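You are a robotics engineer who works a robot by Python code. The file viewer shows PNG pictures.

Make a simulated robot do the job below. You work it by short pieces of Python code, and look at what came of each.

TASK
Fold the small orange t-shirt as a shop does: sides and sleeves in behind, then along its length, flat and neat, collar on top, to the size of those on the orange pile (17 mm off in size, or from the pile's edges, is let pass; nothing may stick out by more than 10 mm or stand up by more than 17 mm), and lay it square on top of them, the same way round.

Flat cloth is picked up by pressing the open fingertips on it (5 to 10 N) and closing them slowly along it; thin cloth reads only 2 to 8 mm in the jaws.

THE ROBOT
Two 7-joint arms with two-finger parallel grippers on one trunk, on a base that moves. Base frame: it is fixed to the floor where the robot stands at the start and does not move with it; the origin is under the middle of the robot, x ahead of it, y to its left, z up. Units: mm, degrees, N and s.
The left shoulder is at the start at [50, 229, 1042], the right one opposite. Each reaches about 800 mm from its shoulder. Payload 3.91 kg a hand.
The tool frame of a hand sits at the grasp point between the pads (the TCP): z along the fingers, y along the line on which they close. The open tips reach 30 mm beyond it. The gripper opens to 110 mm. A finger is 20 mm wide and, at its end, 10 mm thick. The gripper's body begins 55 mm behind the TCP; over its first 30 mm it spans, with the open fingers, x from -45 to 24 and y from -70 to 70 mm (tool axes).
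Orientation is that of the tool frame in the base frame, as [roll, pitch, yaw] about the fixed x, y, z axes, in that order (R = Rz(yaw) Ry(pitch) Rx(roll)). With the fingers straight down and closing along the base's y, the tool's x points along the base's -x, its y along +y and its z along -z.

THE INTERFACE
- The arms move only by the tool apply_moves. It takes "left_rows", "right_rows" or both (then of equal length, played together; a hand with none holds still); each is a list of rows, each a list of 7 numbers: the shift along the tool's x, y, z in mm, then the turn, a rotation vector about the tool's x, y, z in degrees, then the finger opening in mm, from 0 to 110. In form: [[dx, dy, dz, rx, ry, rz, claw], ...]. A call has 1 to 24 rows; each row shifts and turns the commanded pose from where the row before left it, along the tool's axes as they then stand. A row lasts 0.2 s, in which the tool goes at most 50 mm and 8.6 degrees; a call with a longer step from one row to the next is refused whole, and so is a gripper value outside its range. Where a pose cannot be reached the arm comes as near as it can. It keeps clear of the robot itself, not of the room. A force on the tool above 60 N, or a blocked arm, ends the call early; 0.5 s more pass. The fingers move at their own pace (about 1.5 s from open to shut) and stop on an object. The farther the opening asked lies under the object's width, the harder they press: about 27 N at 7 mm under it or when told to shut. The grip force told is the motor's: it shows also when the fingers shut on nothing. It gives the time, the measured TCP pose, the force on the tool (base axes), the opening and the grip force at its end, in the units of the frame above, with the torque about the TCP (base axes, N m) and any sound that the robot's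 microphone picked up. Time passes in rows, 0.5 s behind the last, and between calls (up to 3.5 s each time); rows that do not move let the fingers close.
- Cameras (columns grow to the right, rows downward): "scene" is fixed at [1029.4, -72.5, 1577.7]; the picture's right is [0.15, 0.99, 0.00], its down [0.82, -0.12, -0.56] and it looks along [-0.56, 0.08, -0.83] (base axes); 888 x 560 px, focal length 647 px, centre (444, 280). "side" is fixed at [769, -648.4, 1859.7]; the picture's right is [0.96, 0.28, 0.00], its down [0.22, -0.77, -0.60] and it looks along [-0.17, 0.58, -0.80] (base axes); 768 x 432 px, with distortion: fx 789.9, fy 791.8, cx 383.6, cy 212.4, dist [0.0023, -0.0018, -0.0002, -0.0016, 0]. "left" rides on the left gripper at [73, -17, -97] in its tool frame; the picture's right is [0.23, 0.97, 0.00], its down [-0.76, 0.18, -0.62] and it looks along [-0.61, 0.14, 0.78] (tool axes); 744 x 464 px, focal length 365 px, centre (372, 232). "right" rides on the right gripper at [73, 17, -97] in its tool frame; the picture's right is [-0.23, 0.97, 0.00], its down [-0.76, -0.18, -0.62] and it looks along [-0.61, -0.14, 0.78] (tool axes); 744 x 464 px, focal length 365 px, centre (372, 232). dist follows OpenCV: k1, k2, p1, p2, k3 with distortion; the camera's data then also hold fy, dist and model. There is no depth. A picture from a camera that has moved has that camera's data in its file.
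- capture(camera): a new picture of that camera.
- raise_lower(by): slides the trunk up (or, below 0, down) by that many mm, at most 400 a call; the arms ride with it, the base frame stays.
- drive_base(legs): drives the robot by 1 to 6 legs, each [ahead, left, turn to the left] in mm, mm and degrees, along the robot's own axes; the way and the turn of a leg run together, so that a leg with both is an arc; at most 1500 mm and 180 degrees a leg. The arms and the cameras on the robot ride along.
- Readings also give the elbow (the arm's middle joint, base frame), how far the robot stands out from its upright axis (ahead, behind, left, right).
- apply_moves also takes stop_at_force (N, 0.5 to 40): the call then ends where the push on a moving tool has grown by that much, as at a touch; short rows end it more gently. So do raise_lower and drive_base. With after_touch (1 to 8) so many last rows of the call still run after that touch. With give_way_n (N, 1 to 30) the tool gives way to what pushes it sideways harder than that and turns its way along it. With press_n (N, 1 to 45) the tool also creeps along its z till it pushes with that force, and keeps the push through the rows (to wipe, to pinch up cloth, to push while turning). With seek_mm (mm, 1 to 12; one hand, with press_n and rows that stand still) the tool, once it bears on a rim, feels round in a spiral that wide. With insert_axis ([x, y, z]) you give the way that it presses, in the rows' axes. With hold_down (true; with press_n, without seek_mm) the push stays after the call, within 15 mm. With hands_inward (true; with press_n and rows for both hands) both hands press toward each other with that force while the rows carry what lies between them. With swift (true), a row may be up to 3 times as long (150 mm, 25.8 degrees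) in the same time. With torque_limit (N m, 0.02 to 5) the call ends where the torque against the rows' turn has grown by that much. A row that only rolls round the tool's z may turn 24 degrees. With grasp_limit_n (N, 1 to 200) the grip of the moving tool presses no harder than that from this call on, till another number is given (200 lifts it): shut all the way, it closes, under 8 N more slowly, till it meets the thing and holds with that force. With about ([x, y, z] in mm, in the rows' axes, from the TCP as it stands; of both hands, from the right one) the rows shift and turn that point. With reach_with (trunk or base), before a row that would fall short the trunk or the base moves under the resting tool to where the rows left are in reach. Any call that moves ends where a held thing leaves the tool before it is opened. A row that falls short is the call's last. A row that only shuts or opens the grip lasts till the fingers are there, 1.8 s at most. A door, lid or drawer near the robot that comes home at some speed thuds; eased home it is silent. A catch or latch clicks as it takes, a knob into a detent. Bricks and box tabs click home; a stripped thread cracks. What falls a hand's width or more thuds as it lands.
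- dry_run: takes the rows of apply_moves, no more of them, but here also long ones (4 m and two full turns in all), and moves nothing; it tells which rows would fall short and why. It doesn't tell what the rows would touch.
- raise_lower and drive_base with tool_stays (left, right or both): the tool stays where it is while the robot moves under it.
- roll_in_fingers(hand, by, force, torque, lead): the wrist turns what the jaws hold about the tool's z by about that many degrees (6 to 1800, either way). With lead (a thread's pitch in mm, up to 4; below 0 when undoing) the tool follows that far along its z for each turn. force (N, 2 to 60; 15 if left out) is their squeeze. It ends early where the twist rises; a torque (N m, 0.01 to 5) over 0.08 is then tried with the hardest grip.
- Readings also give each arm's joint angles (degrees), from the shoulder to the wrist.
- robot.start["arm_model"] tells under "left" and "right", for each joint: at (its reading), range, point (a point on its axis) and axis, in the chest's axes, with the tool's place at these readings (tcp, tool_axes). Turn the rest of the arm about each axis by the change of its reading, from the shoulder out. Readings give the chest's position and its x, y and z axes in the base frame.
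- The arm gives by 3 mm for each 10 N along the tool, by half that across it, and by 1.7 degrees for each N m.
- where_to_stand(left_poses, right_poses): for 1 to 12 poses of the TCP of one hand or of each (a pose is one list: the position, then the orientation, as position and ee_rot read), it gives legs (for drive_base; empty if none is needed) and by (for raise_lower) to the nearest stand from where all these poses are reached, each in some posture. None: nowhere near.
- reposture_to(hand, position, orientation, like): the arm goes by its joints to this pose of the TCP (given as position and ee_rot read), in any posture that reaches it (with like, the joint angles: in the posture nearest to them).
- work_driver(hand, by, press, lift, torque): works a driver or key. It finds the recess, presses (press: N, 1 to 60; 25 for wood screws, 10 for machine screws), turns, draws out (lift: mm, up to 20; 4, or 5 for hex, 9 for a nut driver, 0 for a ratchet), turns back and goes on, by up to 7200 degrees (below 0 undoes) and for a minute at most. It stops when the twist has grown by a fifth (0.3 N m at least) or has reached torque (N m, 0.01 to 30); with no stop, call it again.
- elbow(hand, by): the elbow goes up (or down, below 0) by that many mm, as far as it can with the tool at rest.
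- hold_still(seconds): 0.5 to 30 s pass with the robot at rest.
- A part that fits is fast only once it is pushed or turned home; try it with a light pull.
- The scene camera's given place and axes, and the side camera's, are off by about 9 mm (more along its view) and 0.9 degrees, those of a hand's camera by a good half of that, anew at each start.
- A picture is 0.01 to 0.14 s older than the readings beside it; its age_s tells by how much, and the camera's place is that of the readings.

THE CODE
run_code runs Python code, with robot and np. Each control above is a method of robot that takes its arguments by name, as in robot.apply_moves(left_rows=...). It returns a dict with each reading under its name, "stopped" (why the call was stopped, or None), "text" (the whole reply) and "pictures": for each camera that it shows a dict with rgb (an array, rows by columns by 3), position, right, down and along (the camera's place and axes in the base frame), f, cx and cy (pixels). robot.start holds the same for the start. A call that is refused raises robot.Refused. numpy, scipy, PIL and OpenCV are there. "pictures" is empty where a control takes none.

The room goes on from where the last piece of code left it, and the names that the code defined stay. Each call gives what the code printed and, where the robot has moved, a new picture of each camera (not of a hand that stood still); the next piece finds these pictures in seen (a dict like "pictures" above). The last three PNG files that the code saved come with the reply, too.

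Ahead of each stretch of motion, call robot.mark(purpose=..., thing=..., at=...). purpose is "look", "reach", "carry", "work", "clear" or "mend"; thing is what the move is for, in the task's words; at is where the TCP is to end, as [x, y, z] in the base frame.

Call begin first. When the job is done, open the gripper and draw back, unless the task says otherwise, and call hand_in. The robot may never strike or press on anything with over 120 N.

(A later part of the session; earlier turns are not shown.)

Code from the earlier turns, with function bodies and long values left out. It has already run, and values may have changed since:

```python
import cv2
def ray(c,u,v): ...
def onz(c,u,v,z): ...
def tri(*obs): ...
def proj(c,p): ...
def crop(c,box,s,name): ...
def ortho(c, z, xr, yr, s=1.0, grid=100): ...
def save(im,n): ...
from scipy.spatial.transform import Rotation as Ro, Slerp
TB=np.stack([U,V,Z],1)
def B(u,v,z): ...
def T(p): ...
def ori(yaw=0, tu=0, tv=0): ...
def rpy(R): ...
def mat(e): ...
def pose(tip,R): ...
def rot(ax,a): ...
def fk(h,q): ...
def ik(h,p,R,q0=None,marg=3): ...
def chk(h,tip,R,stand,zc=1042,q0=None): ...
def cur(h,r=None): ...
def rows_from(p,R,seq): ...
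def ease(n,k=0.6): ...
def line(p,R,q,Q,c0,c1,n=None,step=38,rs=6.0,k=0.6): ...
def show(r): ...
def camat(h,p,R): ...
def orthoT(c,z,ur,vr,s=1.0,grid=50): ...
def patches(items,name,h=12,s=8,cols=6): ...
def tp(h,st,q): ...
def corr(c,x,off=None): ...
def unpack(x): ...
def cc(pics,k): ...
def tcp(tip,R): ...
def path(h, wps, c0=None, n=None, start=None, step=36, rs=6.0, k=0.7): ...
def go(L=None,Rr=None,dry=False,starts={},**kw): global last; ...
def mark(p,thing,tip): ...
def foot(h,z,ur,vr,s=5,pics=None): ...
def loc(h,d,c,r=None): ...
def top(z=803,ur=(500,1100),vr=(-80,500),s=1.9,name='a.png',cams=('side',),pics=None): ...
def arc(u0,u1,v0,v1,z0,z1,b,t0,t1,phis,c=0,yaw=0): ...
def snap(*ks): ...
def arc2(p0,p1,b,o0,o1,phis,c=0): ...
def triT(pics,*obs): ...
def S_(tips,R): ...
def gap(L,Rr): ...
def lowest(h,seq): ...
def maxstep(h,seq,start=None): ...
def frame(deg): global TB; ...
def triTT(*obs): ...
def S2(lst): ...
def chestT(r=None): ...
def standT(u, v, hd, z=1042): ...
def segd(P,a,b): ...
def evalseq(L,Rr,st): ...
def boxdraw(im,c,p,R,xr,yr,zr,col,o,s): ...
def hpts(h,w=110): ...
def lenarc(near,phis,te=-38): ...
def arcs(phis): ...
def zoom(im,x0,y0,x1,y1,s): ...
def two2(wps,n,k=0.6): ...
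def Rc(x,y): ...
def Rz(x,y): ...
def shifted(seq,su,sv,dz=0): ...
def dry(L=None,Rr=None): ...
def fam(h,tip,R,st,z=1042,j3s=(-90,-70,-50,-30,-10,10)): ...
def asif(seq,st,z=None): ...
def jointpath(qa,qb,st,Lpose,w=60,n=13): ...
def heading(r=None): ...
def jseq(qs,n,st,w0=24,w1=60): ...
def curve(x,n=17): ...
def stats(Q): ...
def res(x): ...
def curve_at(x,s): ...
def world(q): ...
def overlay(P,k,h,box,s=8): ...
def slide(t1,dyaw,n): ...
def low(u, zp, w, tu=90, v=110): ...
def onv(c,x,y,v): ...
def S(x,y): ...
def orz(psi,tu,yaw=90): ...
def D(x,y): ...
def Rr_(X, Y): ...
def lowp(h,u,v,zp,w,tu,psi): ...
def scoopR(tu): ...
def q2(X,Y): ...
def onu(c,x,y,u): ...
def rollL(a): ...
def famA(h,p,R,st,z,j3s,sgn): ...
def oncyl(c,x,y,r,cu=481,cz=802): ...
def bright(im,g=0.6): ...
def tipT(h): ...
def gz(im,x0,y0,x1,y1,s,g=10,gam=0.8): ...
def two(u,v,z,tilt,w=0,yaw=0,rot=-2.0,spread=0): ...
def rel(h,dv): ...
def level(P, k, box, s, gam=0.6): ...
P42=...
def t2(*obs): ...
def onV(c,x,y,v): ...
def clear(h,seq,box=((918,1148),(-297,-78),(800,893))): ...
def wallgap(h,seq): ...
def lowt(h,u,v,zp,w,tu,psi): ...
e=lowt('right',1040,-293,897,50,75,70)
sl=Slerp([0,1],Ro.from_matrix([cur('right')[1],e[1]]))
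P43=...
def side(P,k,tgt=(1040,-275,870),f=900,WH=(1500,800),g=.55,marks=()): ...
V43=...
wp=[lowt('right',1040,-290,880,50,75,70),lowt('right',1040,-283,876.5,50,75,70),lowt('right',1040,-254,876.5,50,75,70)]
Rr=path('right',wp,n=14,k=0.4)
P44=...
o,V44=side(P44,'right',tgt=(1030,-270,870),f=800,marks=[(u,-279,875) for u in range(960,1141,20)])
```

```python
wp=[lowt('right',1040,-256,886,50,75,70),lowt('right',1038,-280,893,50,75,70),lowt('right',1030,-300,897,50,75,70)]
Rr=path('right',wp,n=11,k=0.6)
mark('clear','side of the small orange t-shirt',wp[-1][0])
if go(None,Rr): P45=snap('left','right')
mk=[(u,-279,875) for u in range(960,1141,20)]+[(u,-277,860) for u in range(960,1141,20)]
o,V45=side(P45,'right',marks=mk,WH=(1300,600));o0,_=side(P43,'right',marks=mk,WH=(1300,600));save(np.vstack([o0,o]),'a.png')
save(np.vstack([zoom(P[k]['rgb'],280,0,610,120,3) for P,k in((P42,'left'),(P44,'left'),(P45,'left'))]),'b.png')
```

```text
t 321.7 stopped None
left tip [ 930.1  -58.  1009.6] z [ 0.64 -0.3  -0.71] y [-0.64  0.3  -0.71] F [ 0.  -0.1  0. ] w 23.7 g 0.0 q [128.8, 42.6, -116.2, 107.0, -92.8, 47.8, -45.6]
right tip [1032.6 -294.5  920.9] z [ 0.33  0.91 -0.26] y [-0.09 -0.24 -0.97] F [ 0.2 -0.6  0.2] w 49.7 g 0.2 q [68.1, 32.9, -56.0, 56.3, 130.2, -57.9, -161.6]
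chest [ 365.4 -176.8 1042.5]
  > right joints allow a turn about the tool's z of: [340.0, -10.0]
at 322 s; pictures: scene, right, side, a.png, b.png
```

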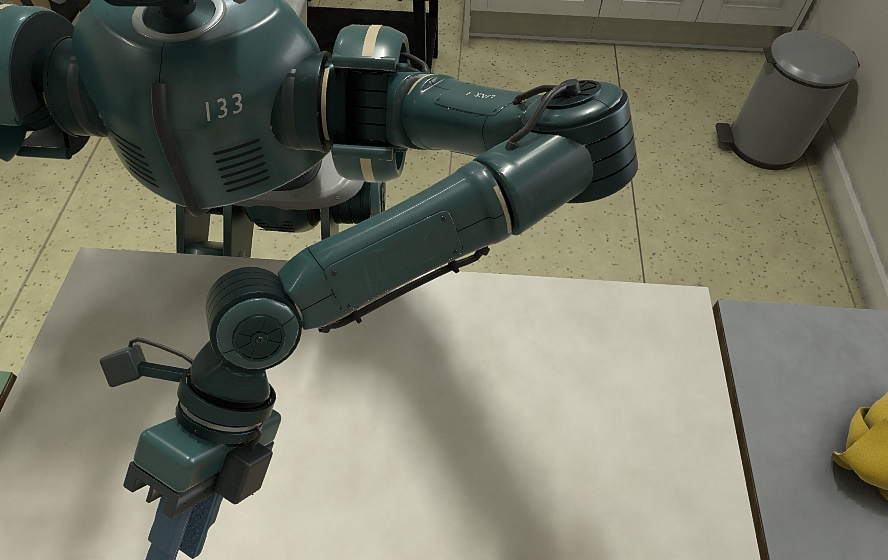

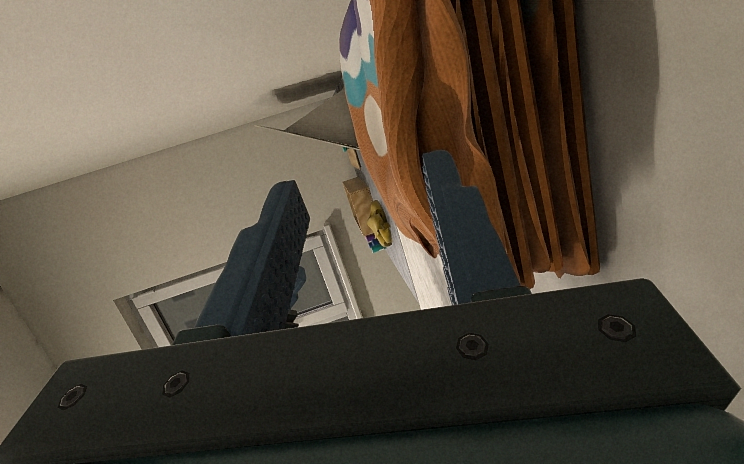

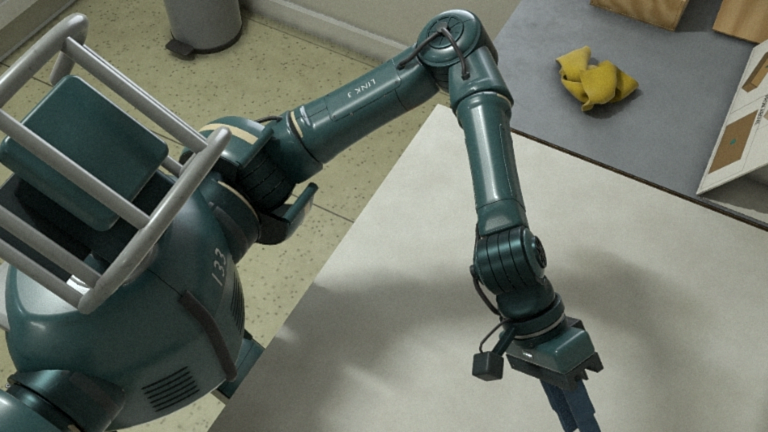

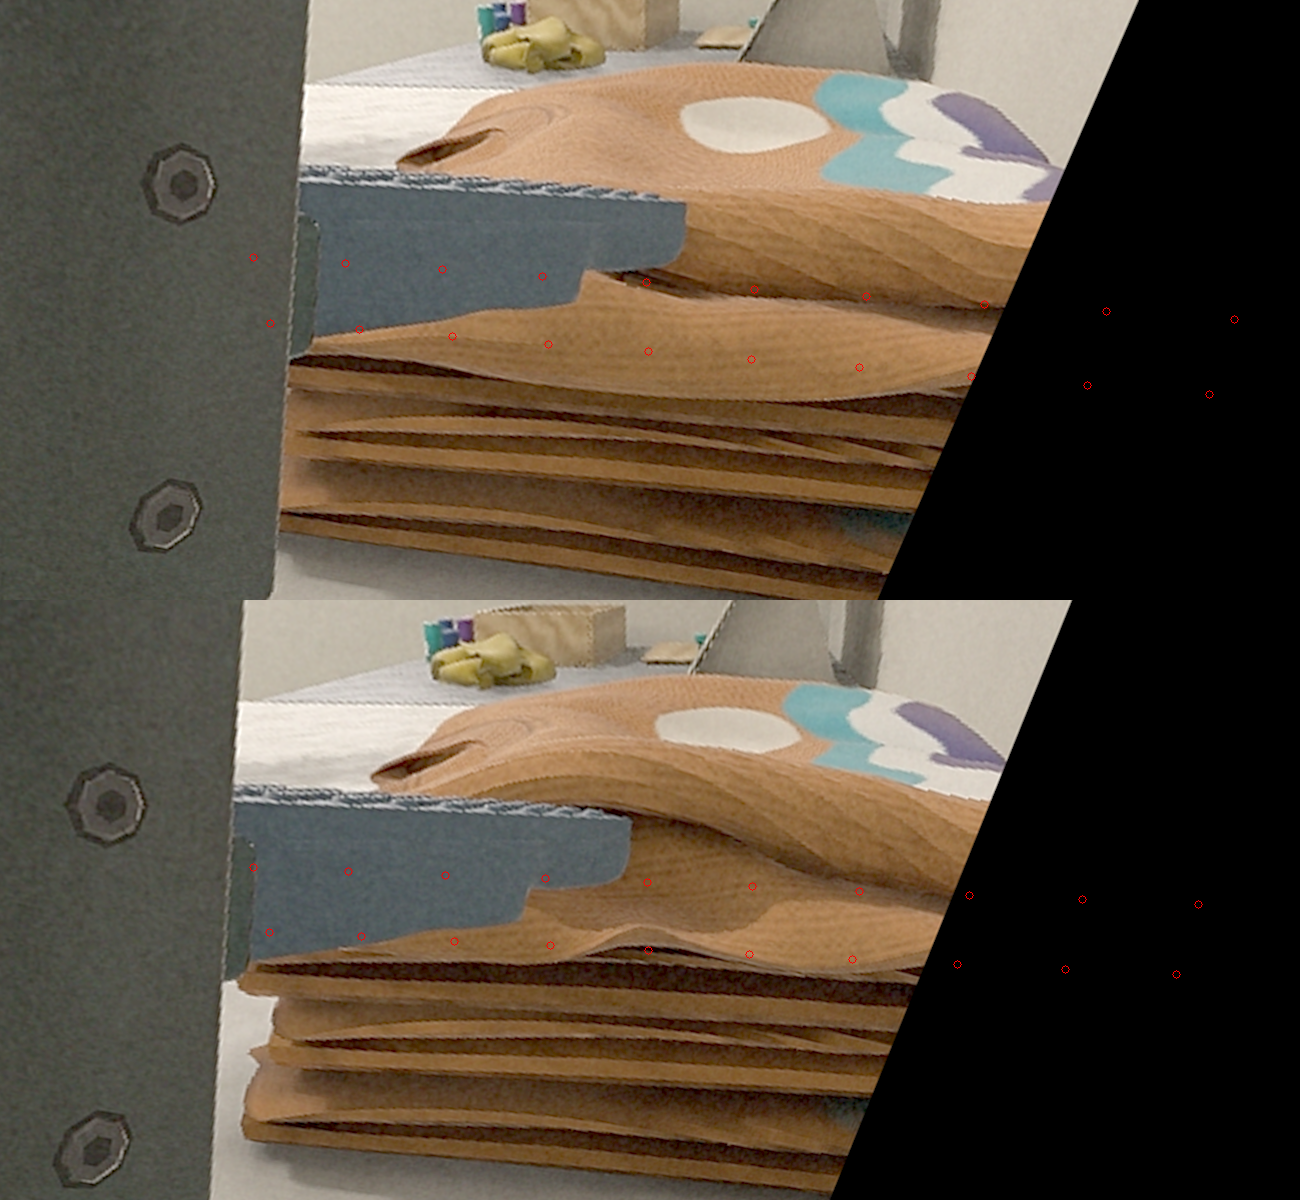

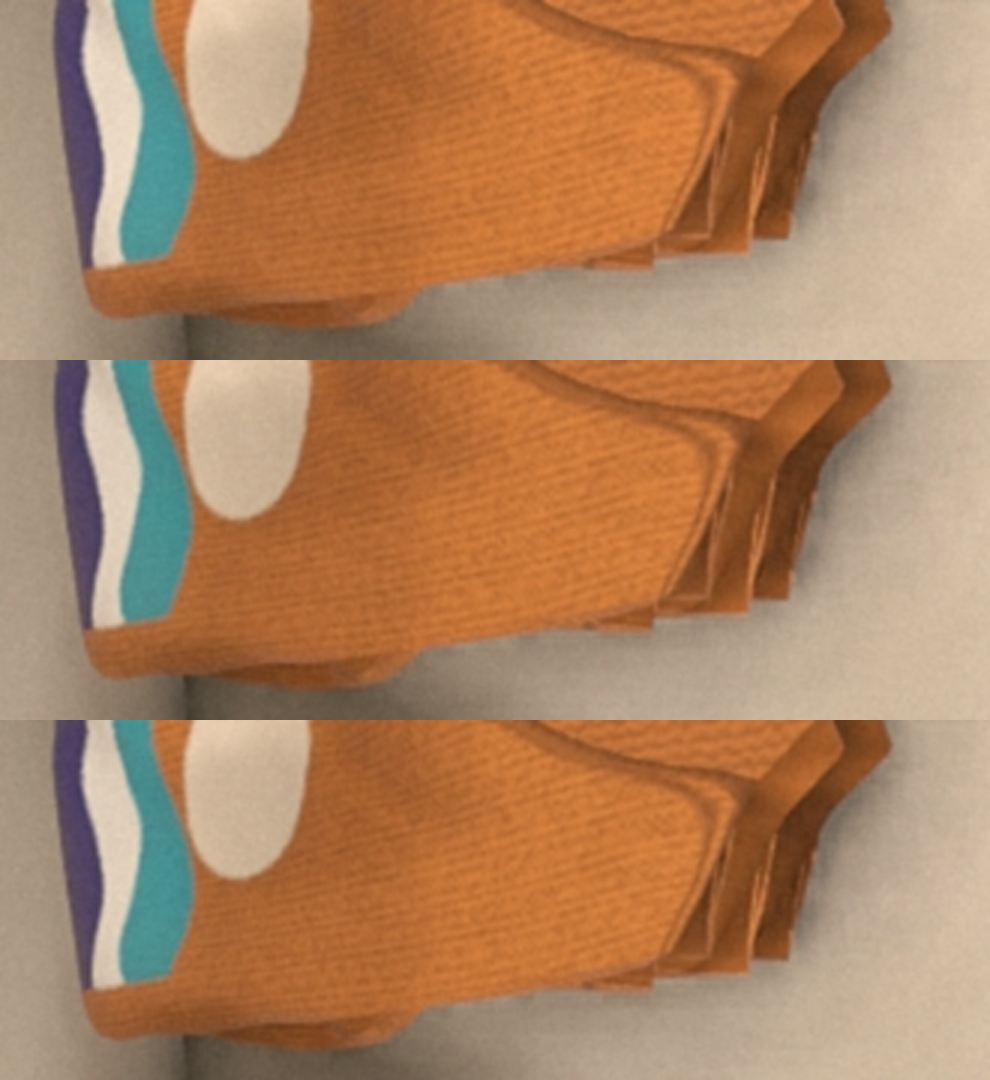

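```python
RL=orz(-20,45,180);tl=np.array([965,-255,1025.])
print(T(tcp(tl,RL)+RL@[73,-17,-97]).round())
L=path('left',[(tl,RL,90)],n=18)
print(gap(L,[cur('right')+(50,)]*len(L)),clear('left',L))
mark('reach','small orange t-shirt',tl)
if go(L,None):
    P46=snap('left','right')
    save(bright(orthoT(cc(P46,'left'),872,(890,1170),(-310,-60),3.6,10),.75),'a.png')
```

```text
[ 935. -226. 1166.]
[233. 228. 221. 213. 204. 194. 181. 167. 153. 139. 128. 116. 104.  89.  77.  68.  61.  57.] [102. 102. 100.  99.  98.  98.  98.  98. 100. 102. 104. 108. 111. 115. 118. 121. 123. 125.]
t 325.7 stopped None
left tip [ 965.5 -255.1 1024.6] z [ 0.66 -0.24 -0.71] y [-0.34 -0.94  0.  ] F [0.3 0.1 0.1] w 90.2 g 0.1 q [122.6, 5.5, -109.0, 78.5, -92.7, 55.3, 59.9]
right tip [1032.8 -294.6  920.9] z [ 0.33  0.91 -0.26] y [-0.09 -0.24 -0.96] F [ 0.  -0.2  0.2] w 49.7 g 0.1 q [68.1, 32.9, -56.0, 56.2, 130.2, -57.9, -161.6]
chest [ 365.5 -176.7 1042.3]
  > left joints allow a turn about the tool's z of: [230.0, -110.0]
at 326 s; pictures: scene, left, side, a.png
```

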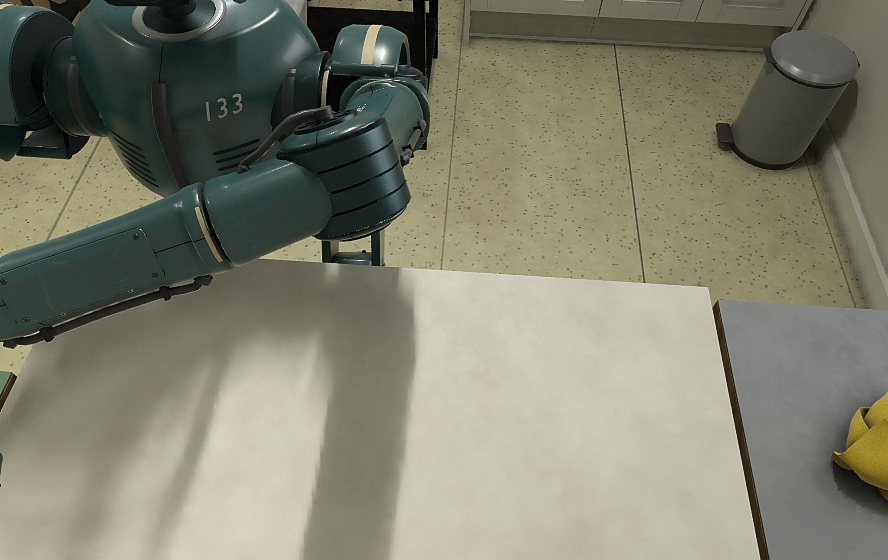

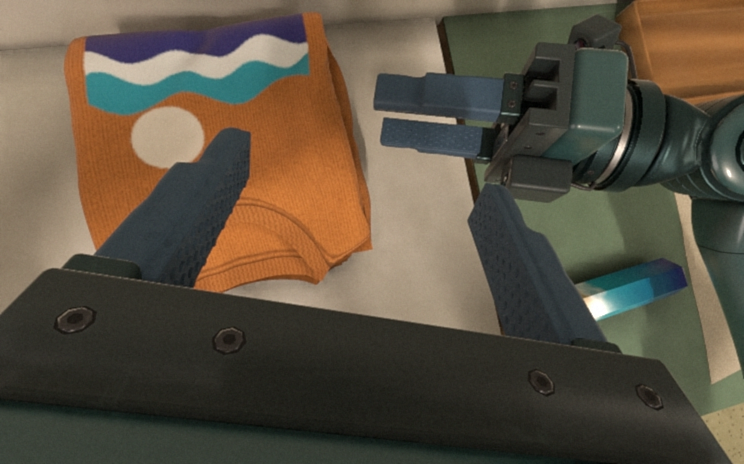

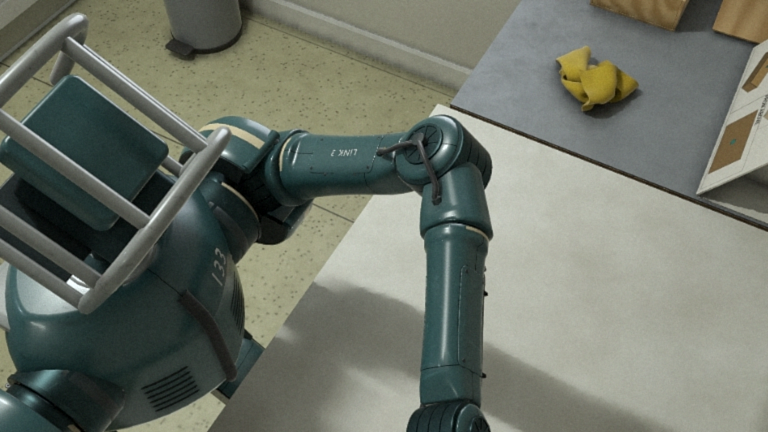

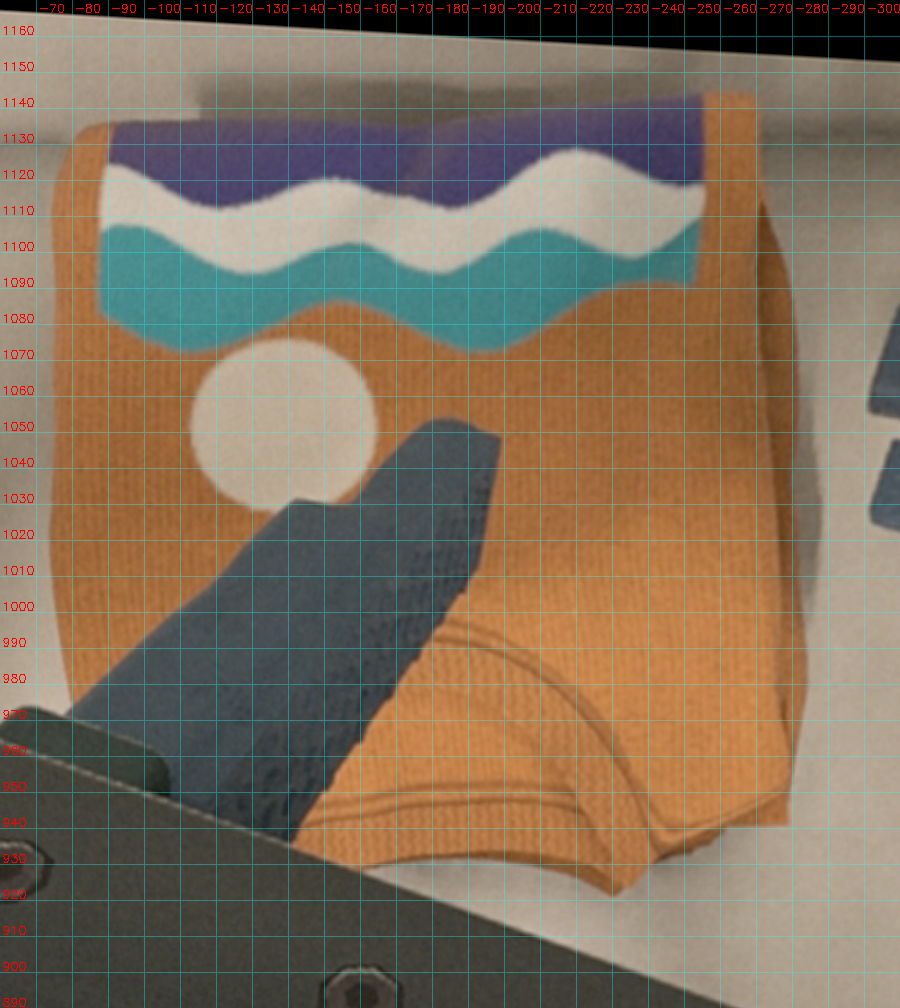

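```python
er=lowt('right',992,-292,886,44,75,70)
Rr=path('right',[er],n=18)
RL=orz(-40,58);tl=np.array([895,-225,915.])
print(T(tcp(tl,RL)+RL@[73,-17,-97]).round())
L=path('left',[(tl,RL,24)],n=18)
print(gap(L,Rr),clear('left',L),clear('right',Rr,((918,1148),(-286,-78),(800,880))),lowest('left',L))
for ps,tu in((-40,58),(-30,58),(-45,50)):
    s=[lowp('left',960,v,872,24,tu,ps) for v in(-255,-210)]
    print(ps,tu,dry([L[-1]]+s,None)[:160])
print(dry(L,Rr)[:200])
```

```text
[ 772. -217.  997.]
[57. 59. 63. 68. 75. 77. 82. 87. 85. 83. 82. 82. 84. 86. 88. 90. 91. 92.] [121. 115. 108.  99.  89.  79.  69.  59.  51.  43.  37.  32.  29.  27.  26.  25.  25.  24.] [15. 15. 14. 14. 13. 12. 11. 10. 10.  9.  8.  7.  7.  6.  6.  5.  5.  5.] [1013.7 1007.9 1000.6  991.9  982.1  971.8  961.3  951.1  941.4  932.5  924.7  917.8  912.   907.2  903.2  900.1  897.9  896.3]
-40 58 every row is in reach
-30 58 every row is in reach
-45 50 every row is in reach
every row is in reach
at 326 s; pictures: scene, side
```

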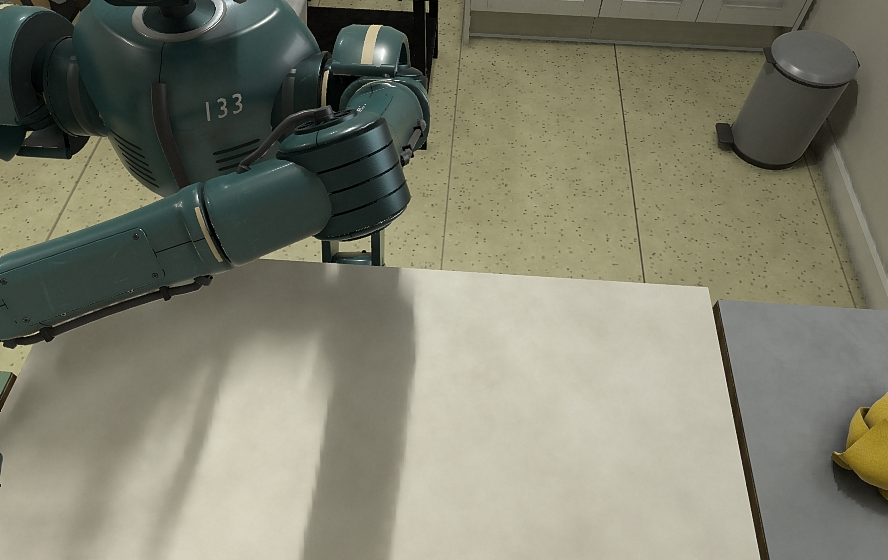

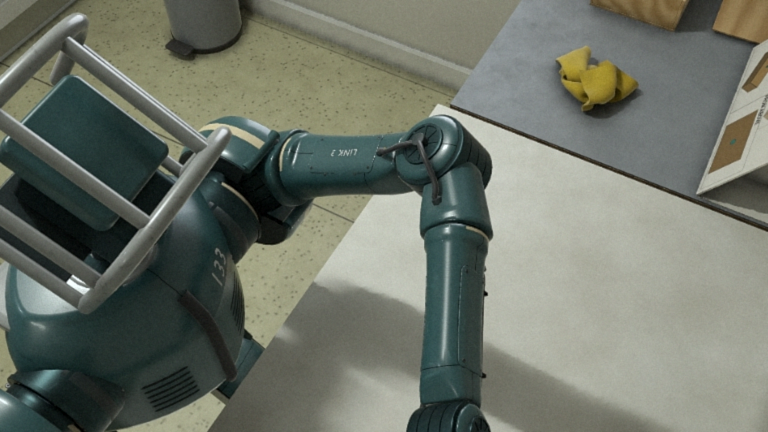

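```python
RL=orz(-40,66);tl=np.array([897,-232,884.])
L=path('left',[((905,-236,945),Slerp([0,1],Ro.from_matrix([cur('left')[1],RL]))(0.62).as_matrix(),50),(tl,RL,24)],n=20)
Rr=path('right',[er],n=20)
print(gap(L,Rr),clear('left',L),lowest('left',L))
mark('reach','side of the small orange t-shirt',er[0])
if go(L,Rr):
    P47=snap('left','right')
    o,V47=side(P47,'right',tgt=(1005,-275,870),marks=mk,WH=(1400,650))
    o2,V47l=side(P47,'left',tgt=(960,-235,870),f=1500,WH=(1400,750),g=.6)
    save(o,'a.png');save(o2,'b.png')
```

```text
[58. 61. 66. 72. 79. 82. 86. 92. 98. 99. 96. 94. 92. 92. 92. 93. 92. 93. 93. 93.] [121. 116. 109. 102.  93.  84.  74.  66.  58.  50.  44.  37.  31.  26.  23.  22.  20.  15.  12.  11.] [1014.1 1009.  1002.5  994.6  985.5  975.5  964.8  953.8  942.7  931.9  921.5  911.9  902.9  894.5  885.2  876.5  869.2  863.5  859.3  856.5]
t 330.8 stopped None
left tip [ 896.7 -232.7  884.6] z [ 0.7  -0.59 -0.4 ] y [-0.31  0.26 -0.92] F [-0.4 -0.1  0.2] w 24.2 g 0.1 q [91.6, 28.9, -105.4, 113.3, -164.6, 43.5, -4.7]
right tip [ 995.1 -286.8  907.2] z [ 0.34  0.91 -0.26] y [-0.09 -0.24 -0.97] F [ 0.5 -0.2  0.3] w 43.7 g 0.1 q [61.7, 39.4, -55.6, 71.3, 128.8, -50.5, -158.0]
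chest [ 365.4 -176.8 1044.9]
  > left joints allow a turn about the tool's z of: [170.0, -270.0]
  > right joints allow a turn about the tool's z of: [340.0, -20.0]
at 331 s; pictures: scene, right, left, side, a.png, b.png
```

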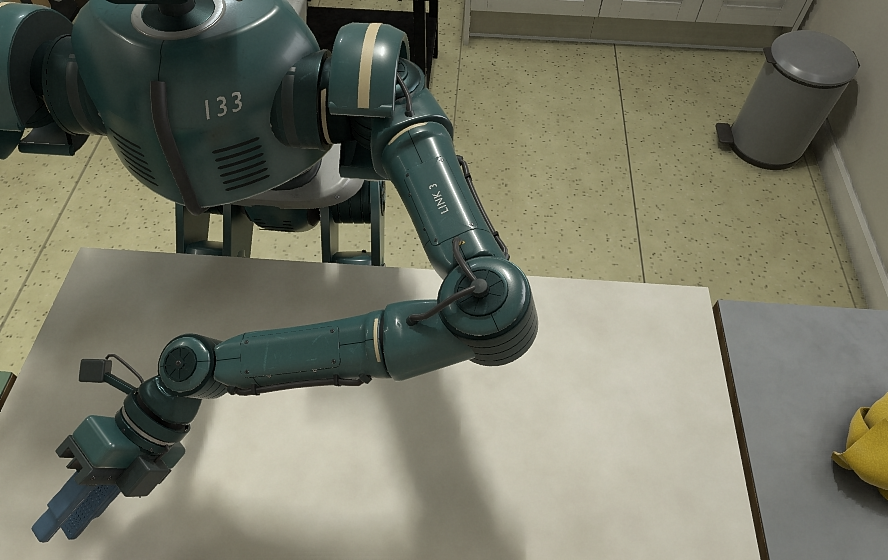

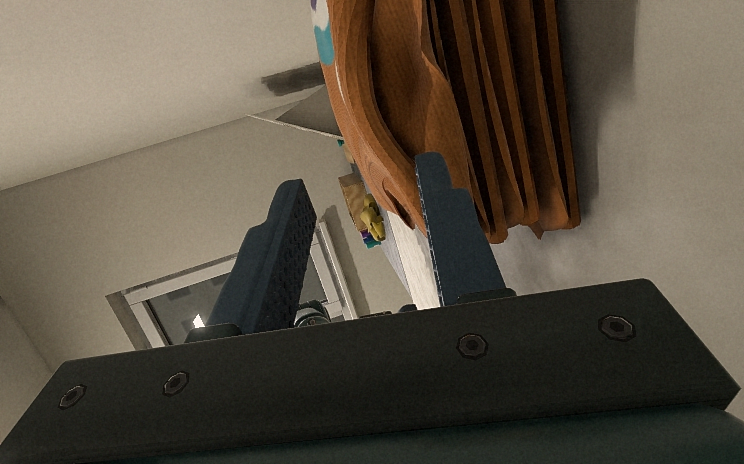

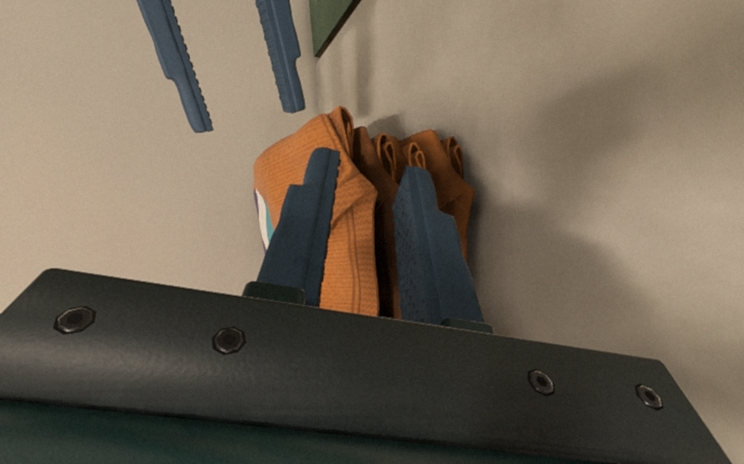

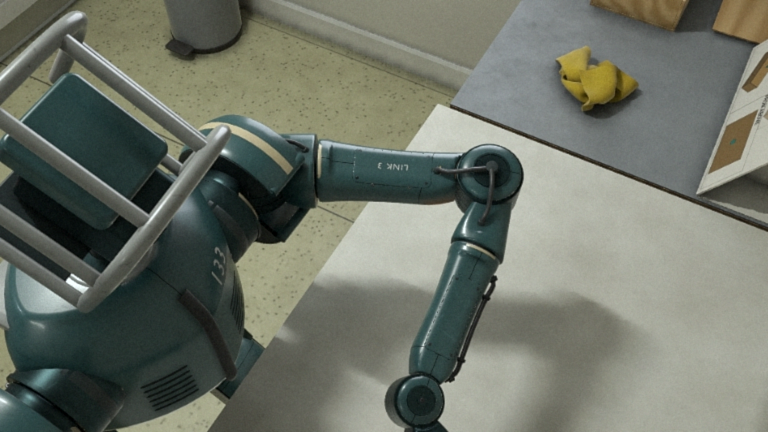

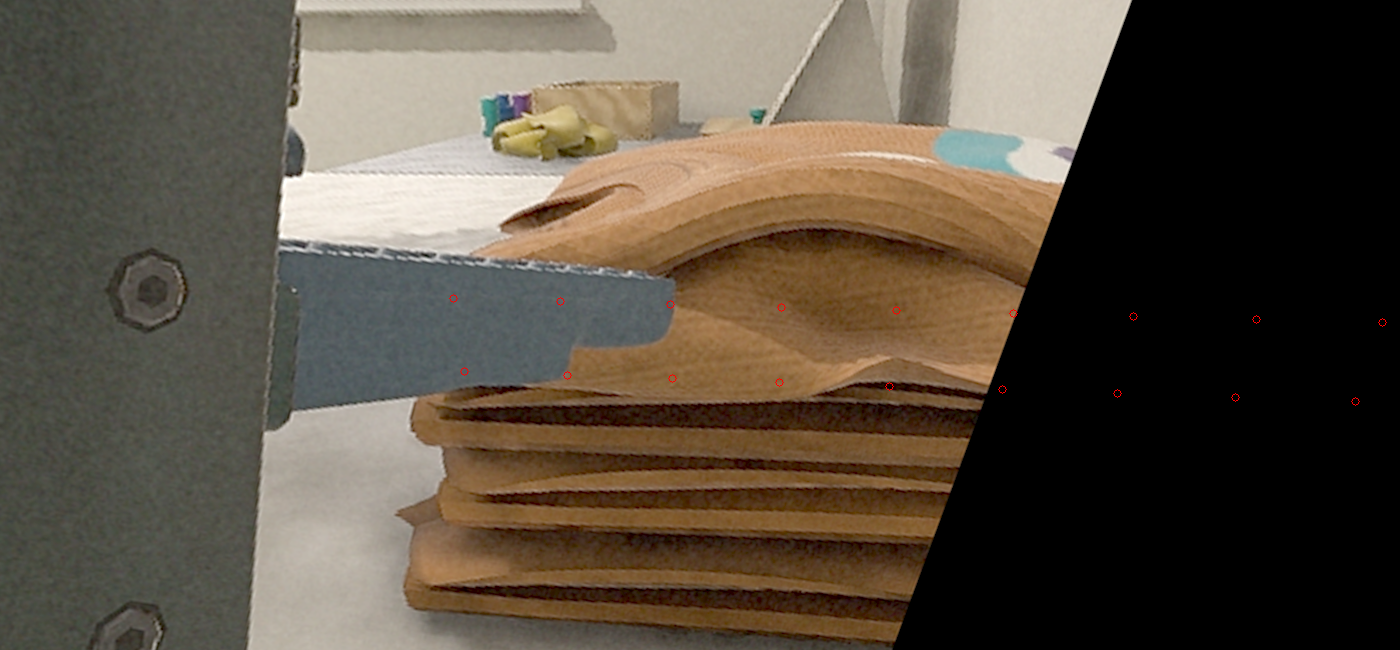

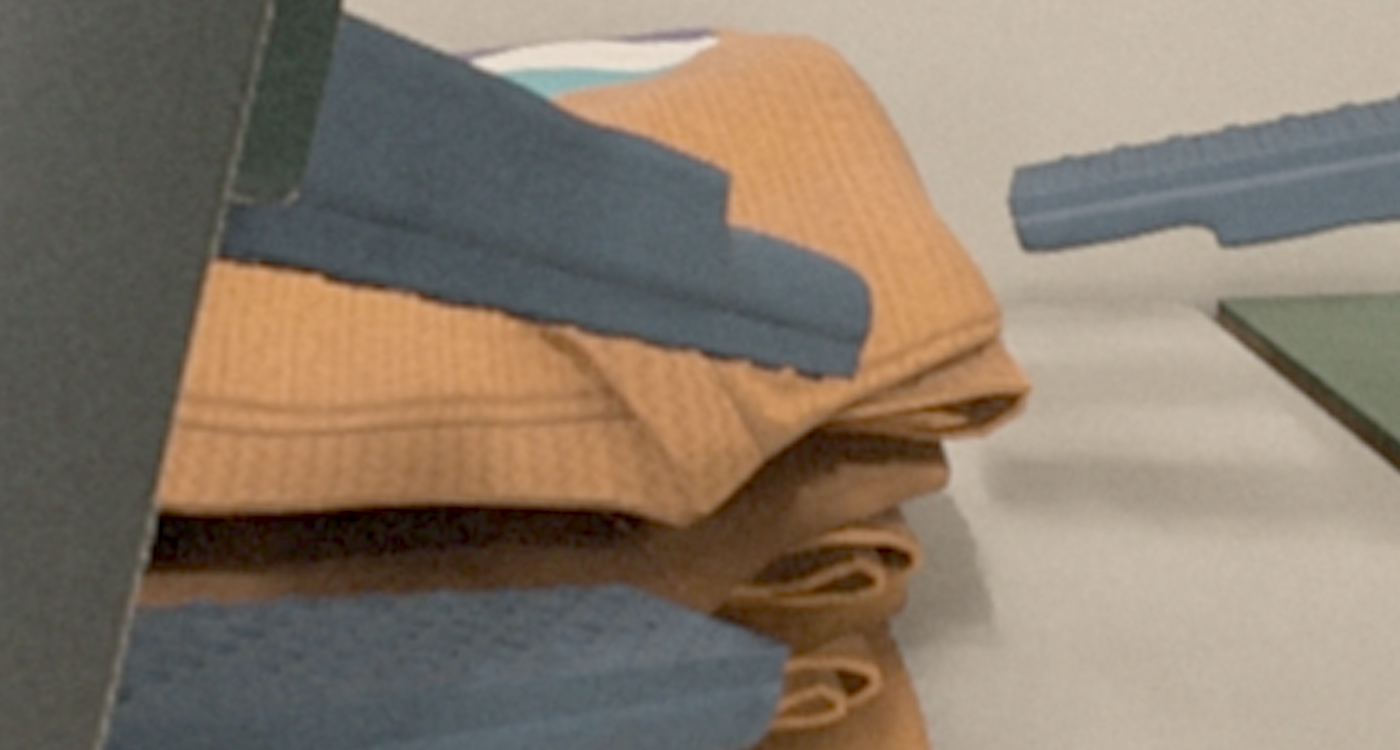

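```python
wp=[lowt('right',996,-286,878,44,75,70),lowt('right',996,-272,877,44,75,70),lowt('right',996,-250,878,44,75,70)]
Rr=path('right',wp,n=11,k=0.4)
mark('work','side of the small orange t-shirt',wp[-1][0])
if go(None,Rr,stop_at_force=10):
    P48=snap('left','right')
    o,V48=side(P48,'right',tgt=(990,-265,875),f=800,marks=mk,WH=(1400,650))
    o2,_=side(P48,'left',tgt=(960,-235,880),f=1500,WH=(1400,750),g=.6)
    save(o,'a.png');save(o2,'b.png')
```

```text
t 333.5 stopped None
left tip [ 896.8 -232.8  884.9] z [ 0.7  -0.59 -0.4 ] y [-0.31  0.26 -0.92] F [-0.4 -0.2  0. ] w 24.2 g 0.0 q [91.9, 28.9, -105.4, 113.4, -164.3, 43.5, -4.8]
right tip [ 997.6 -244.1  900.1] z [ 0.34  0.91 -0.26] y [-0.08 -0.24 -0.97] F [ 0.2 -0.2  0. ] w 43.7 g 0.1 q [63.1, 35.6, -59.1, 71.9, 127.1, -45.5, -155.8]
chest [ 365.5 -176.8 1043.1]
  > right joints allow a turn about the tool's z of: [340.0, -20.0]
at 334 s; pictures: scene, right, side, a.png, b.png
```

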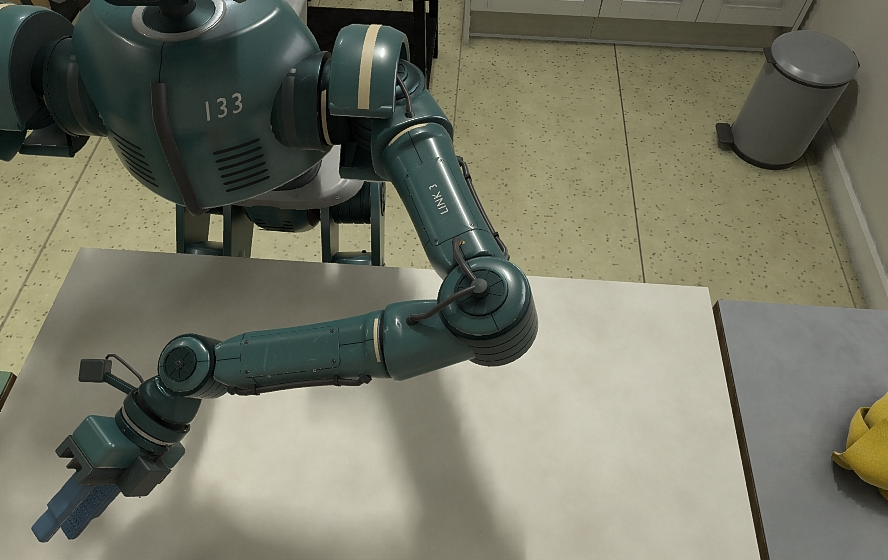

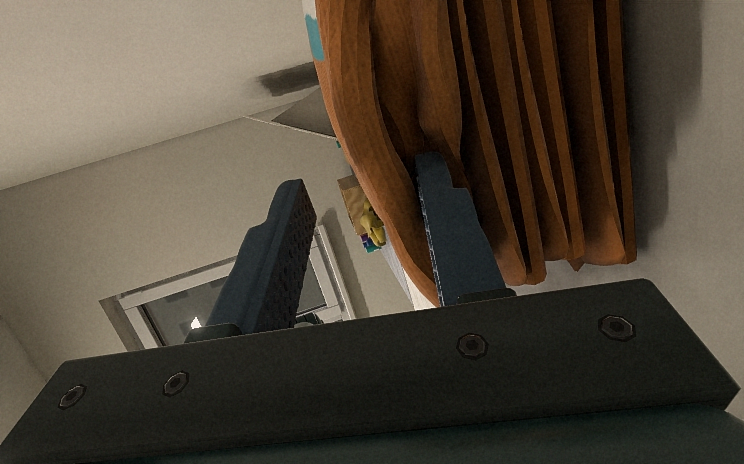

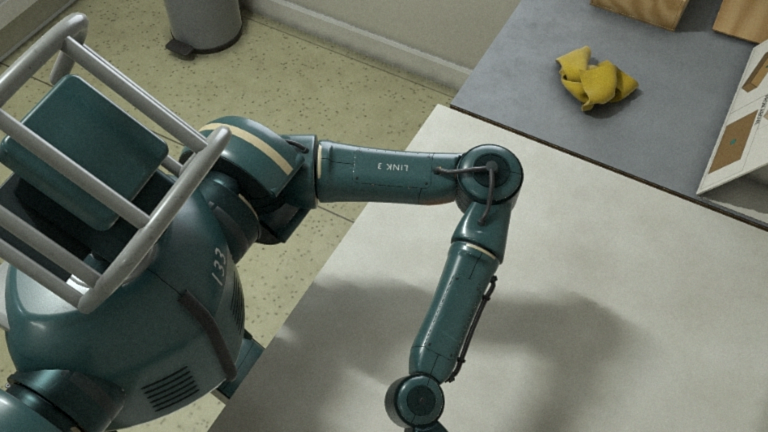

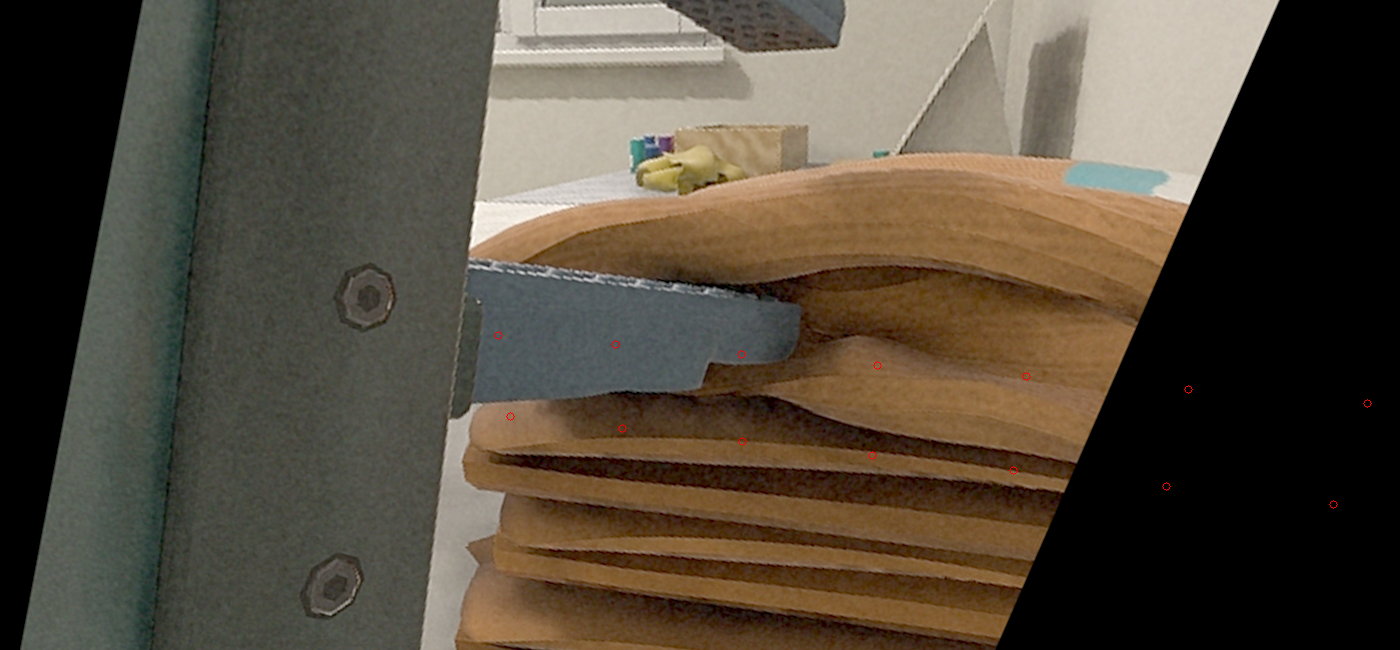

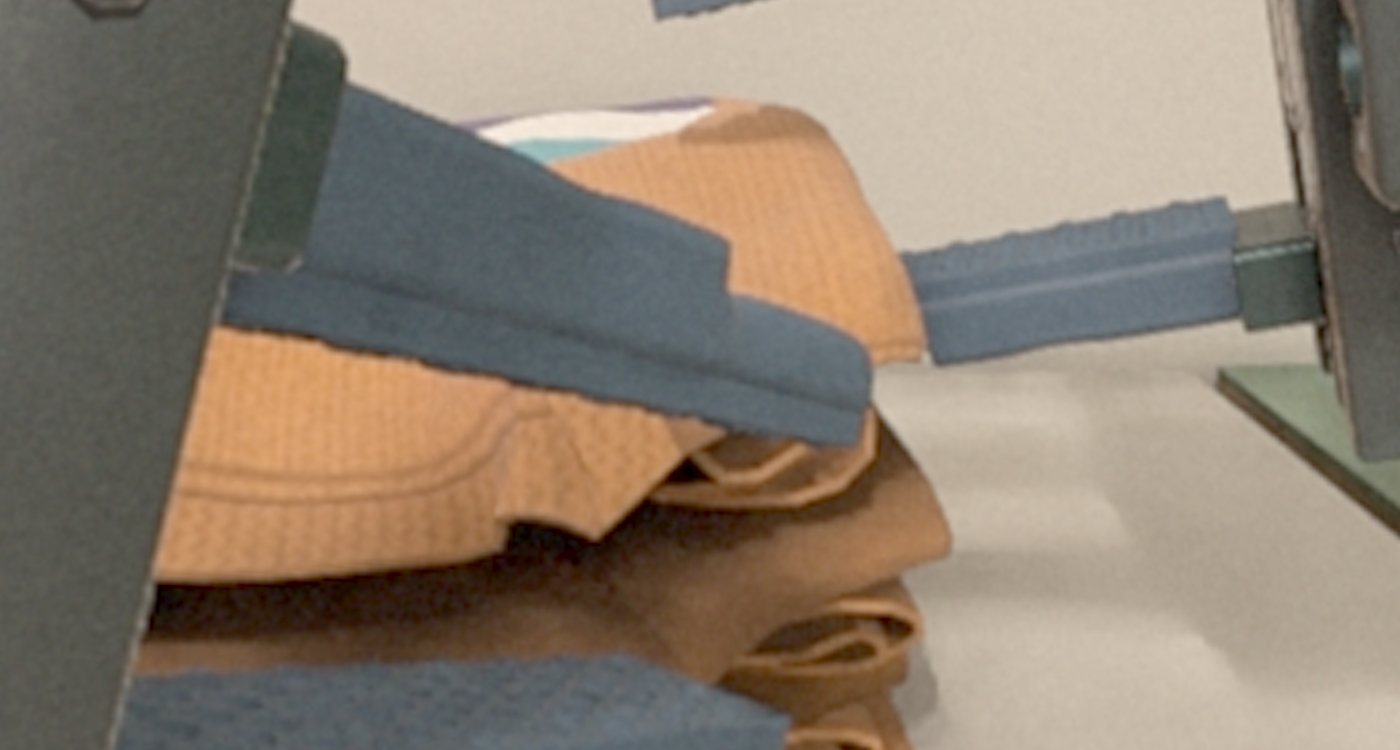

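```python
seq=[lowp('right',996,v,z,w,75,70) for v,z,w in((-249,879,37),(-248,880.5,30),(-247.5,882,23),(-247,883.5,16),(-247,885,10),(-247,885.5,6))]
seq+=[(seq[-1][0],seq[-1][1],0.0)]
mark('work','top layer of the small orange t-shirt',T(seq[-1][0]+30*seq[-1][1][:,2]))
go(None,seq,grasp_limit_n=10)
P49=snap('left','right')
o,_=side(P49,'right',tgt=(990,-265,875),f=800,marks=mk,WH=(1400,650))
o2,_=side(P49,'left',tgt=(960,-235,880),f=1500,WH=(1400,750),g=.6)
save(o,'a.png');save(o2,'b.png')
```

```text
t 336.6 stopped None
left tip [ 896.7 -232.7  884.6] z [ 0.7  -0.59 -0.4 ] y [-0.31  0.26 -0.92] F [-0.3 -0.1  0. ] w 24.2 g 0.2 q [91.9, 28.9, -105.4, 113.4, -164.3, 43.5, -4.8]
right tip [ 996.3 -246.9  888. ] z [ 0.32  0.91 -0.26] y [-0.09 -0.24 -0.96] F [ 0.  -0.9  0.3] w 4.4 g 21.5 q [61.7, 35.2, -58.3, 70.7, 127.4, -46.8, -157.6]
chest [ 365.6 -176.8 1043.1]
  > right joints allow a turn about the tool's z of: [340.0, -20.0]
at 337 s; pictures: scene, right, side, a.png, b.png
```

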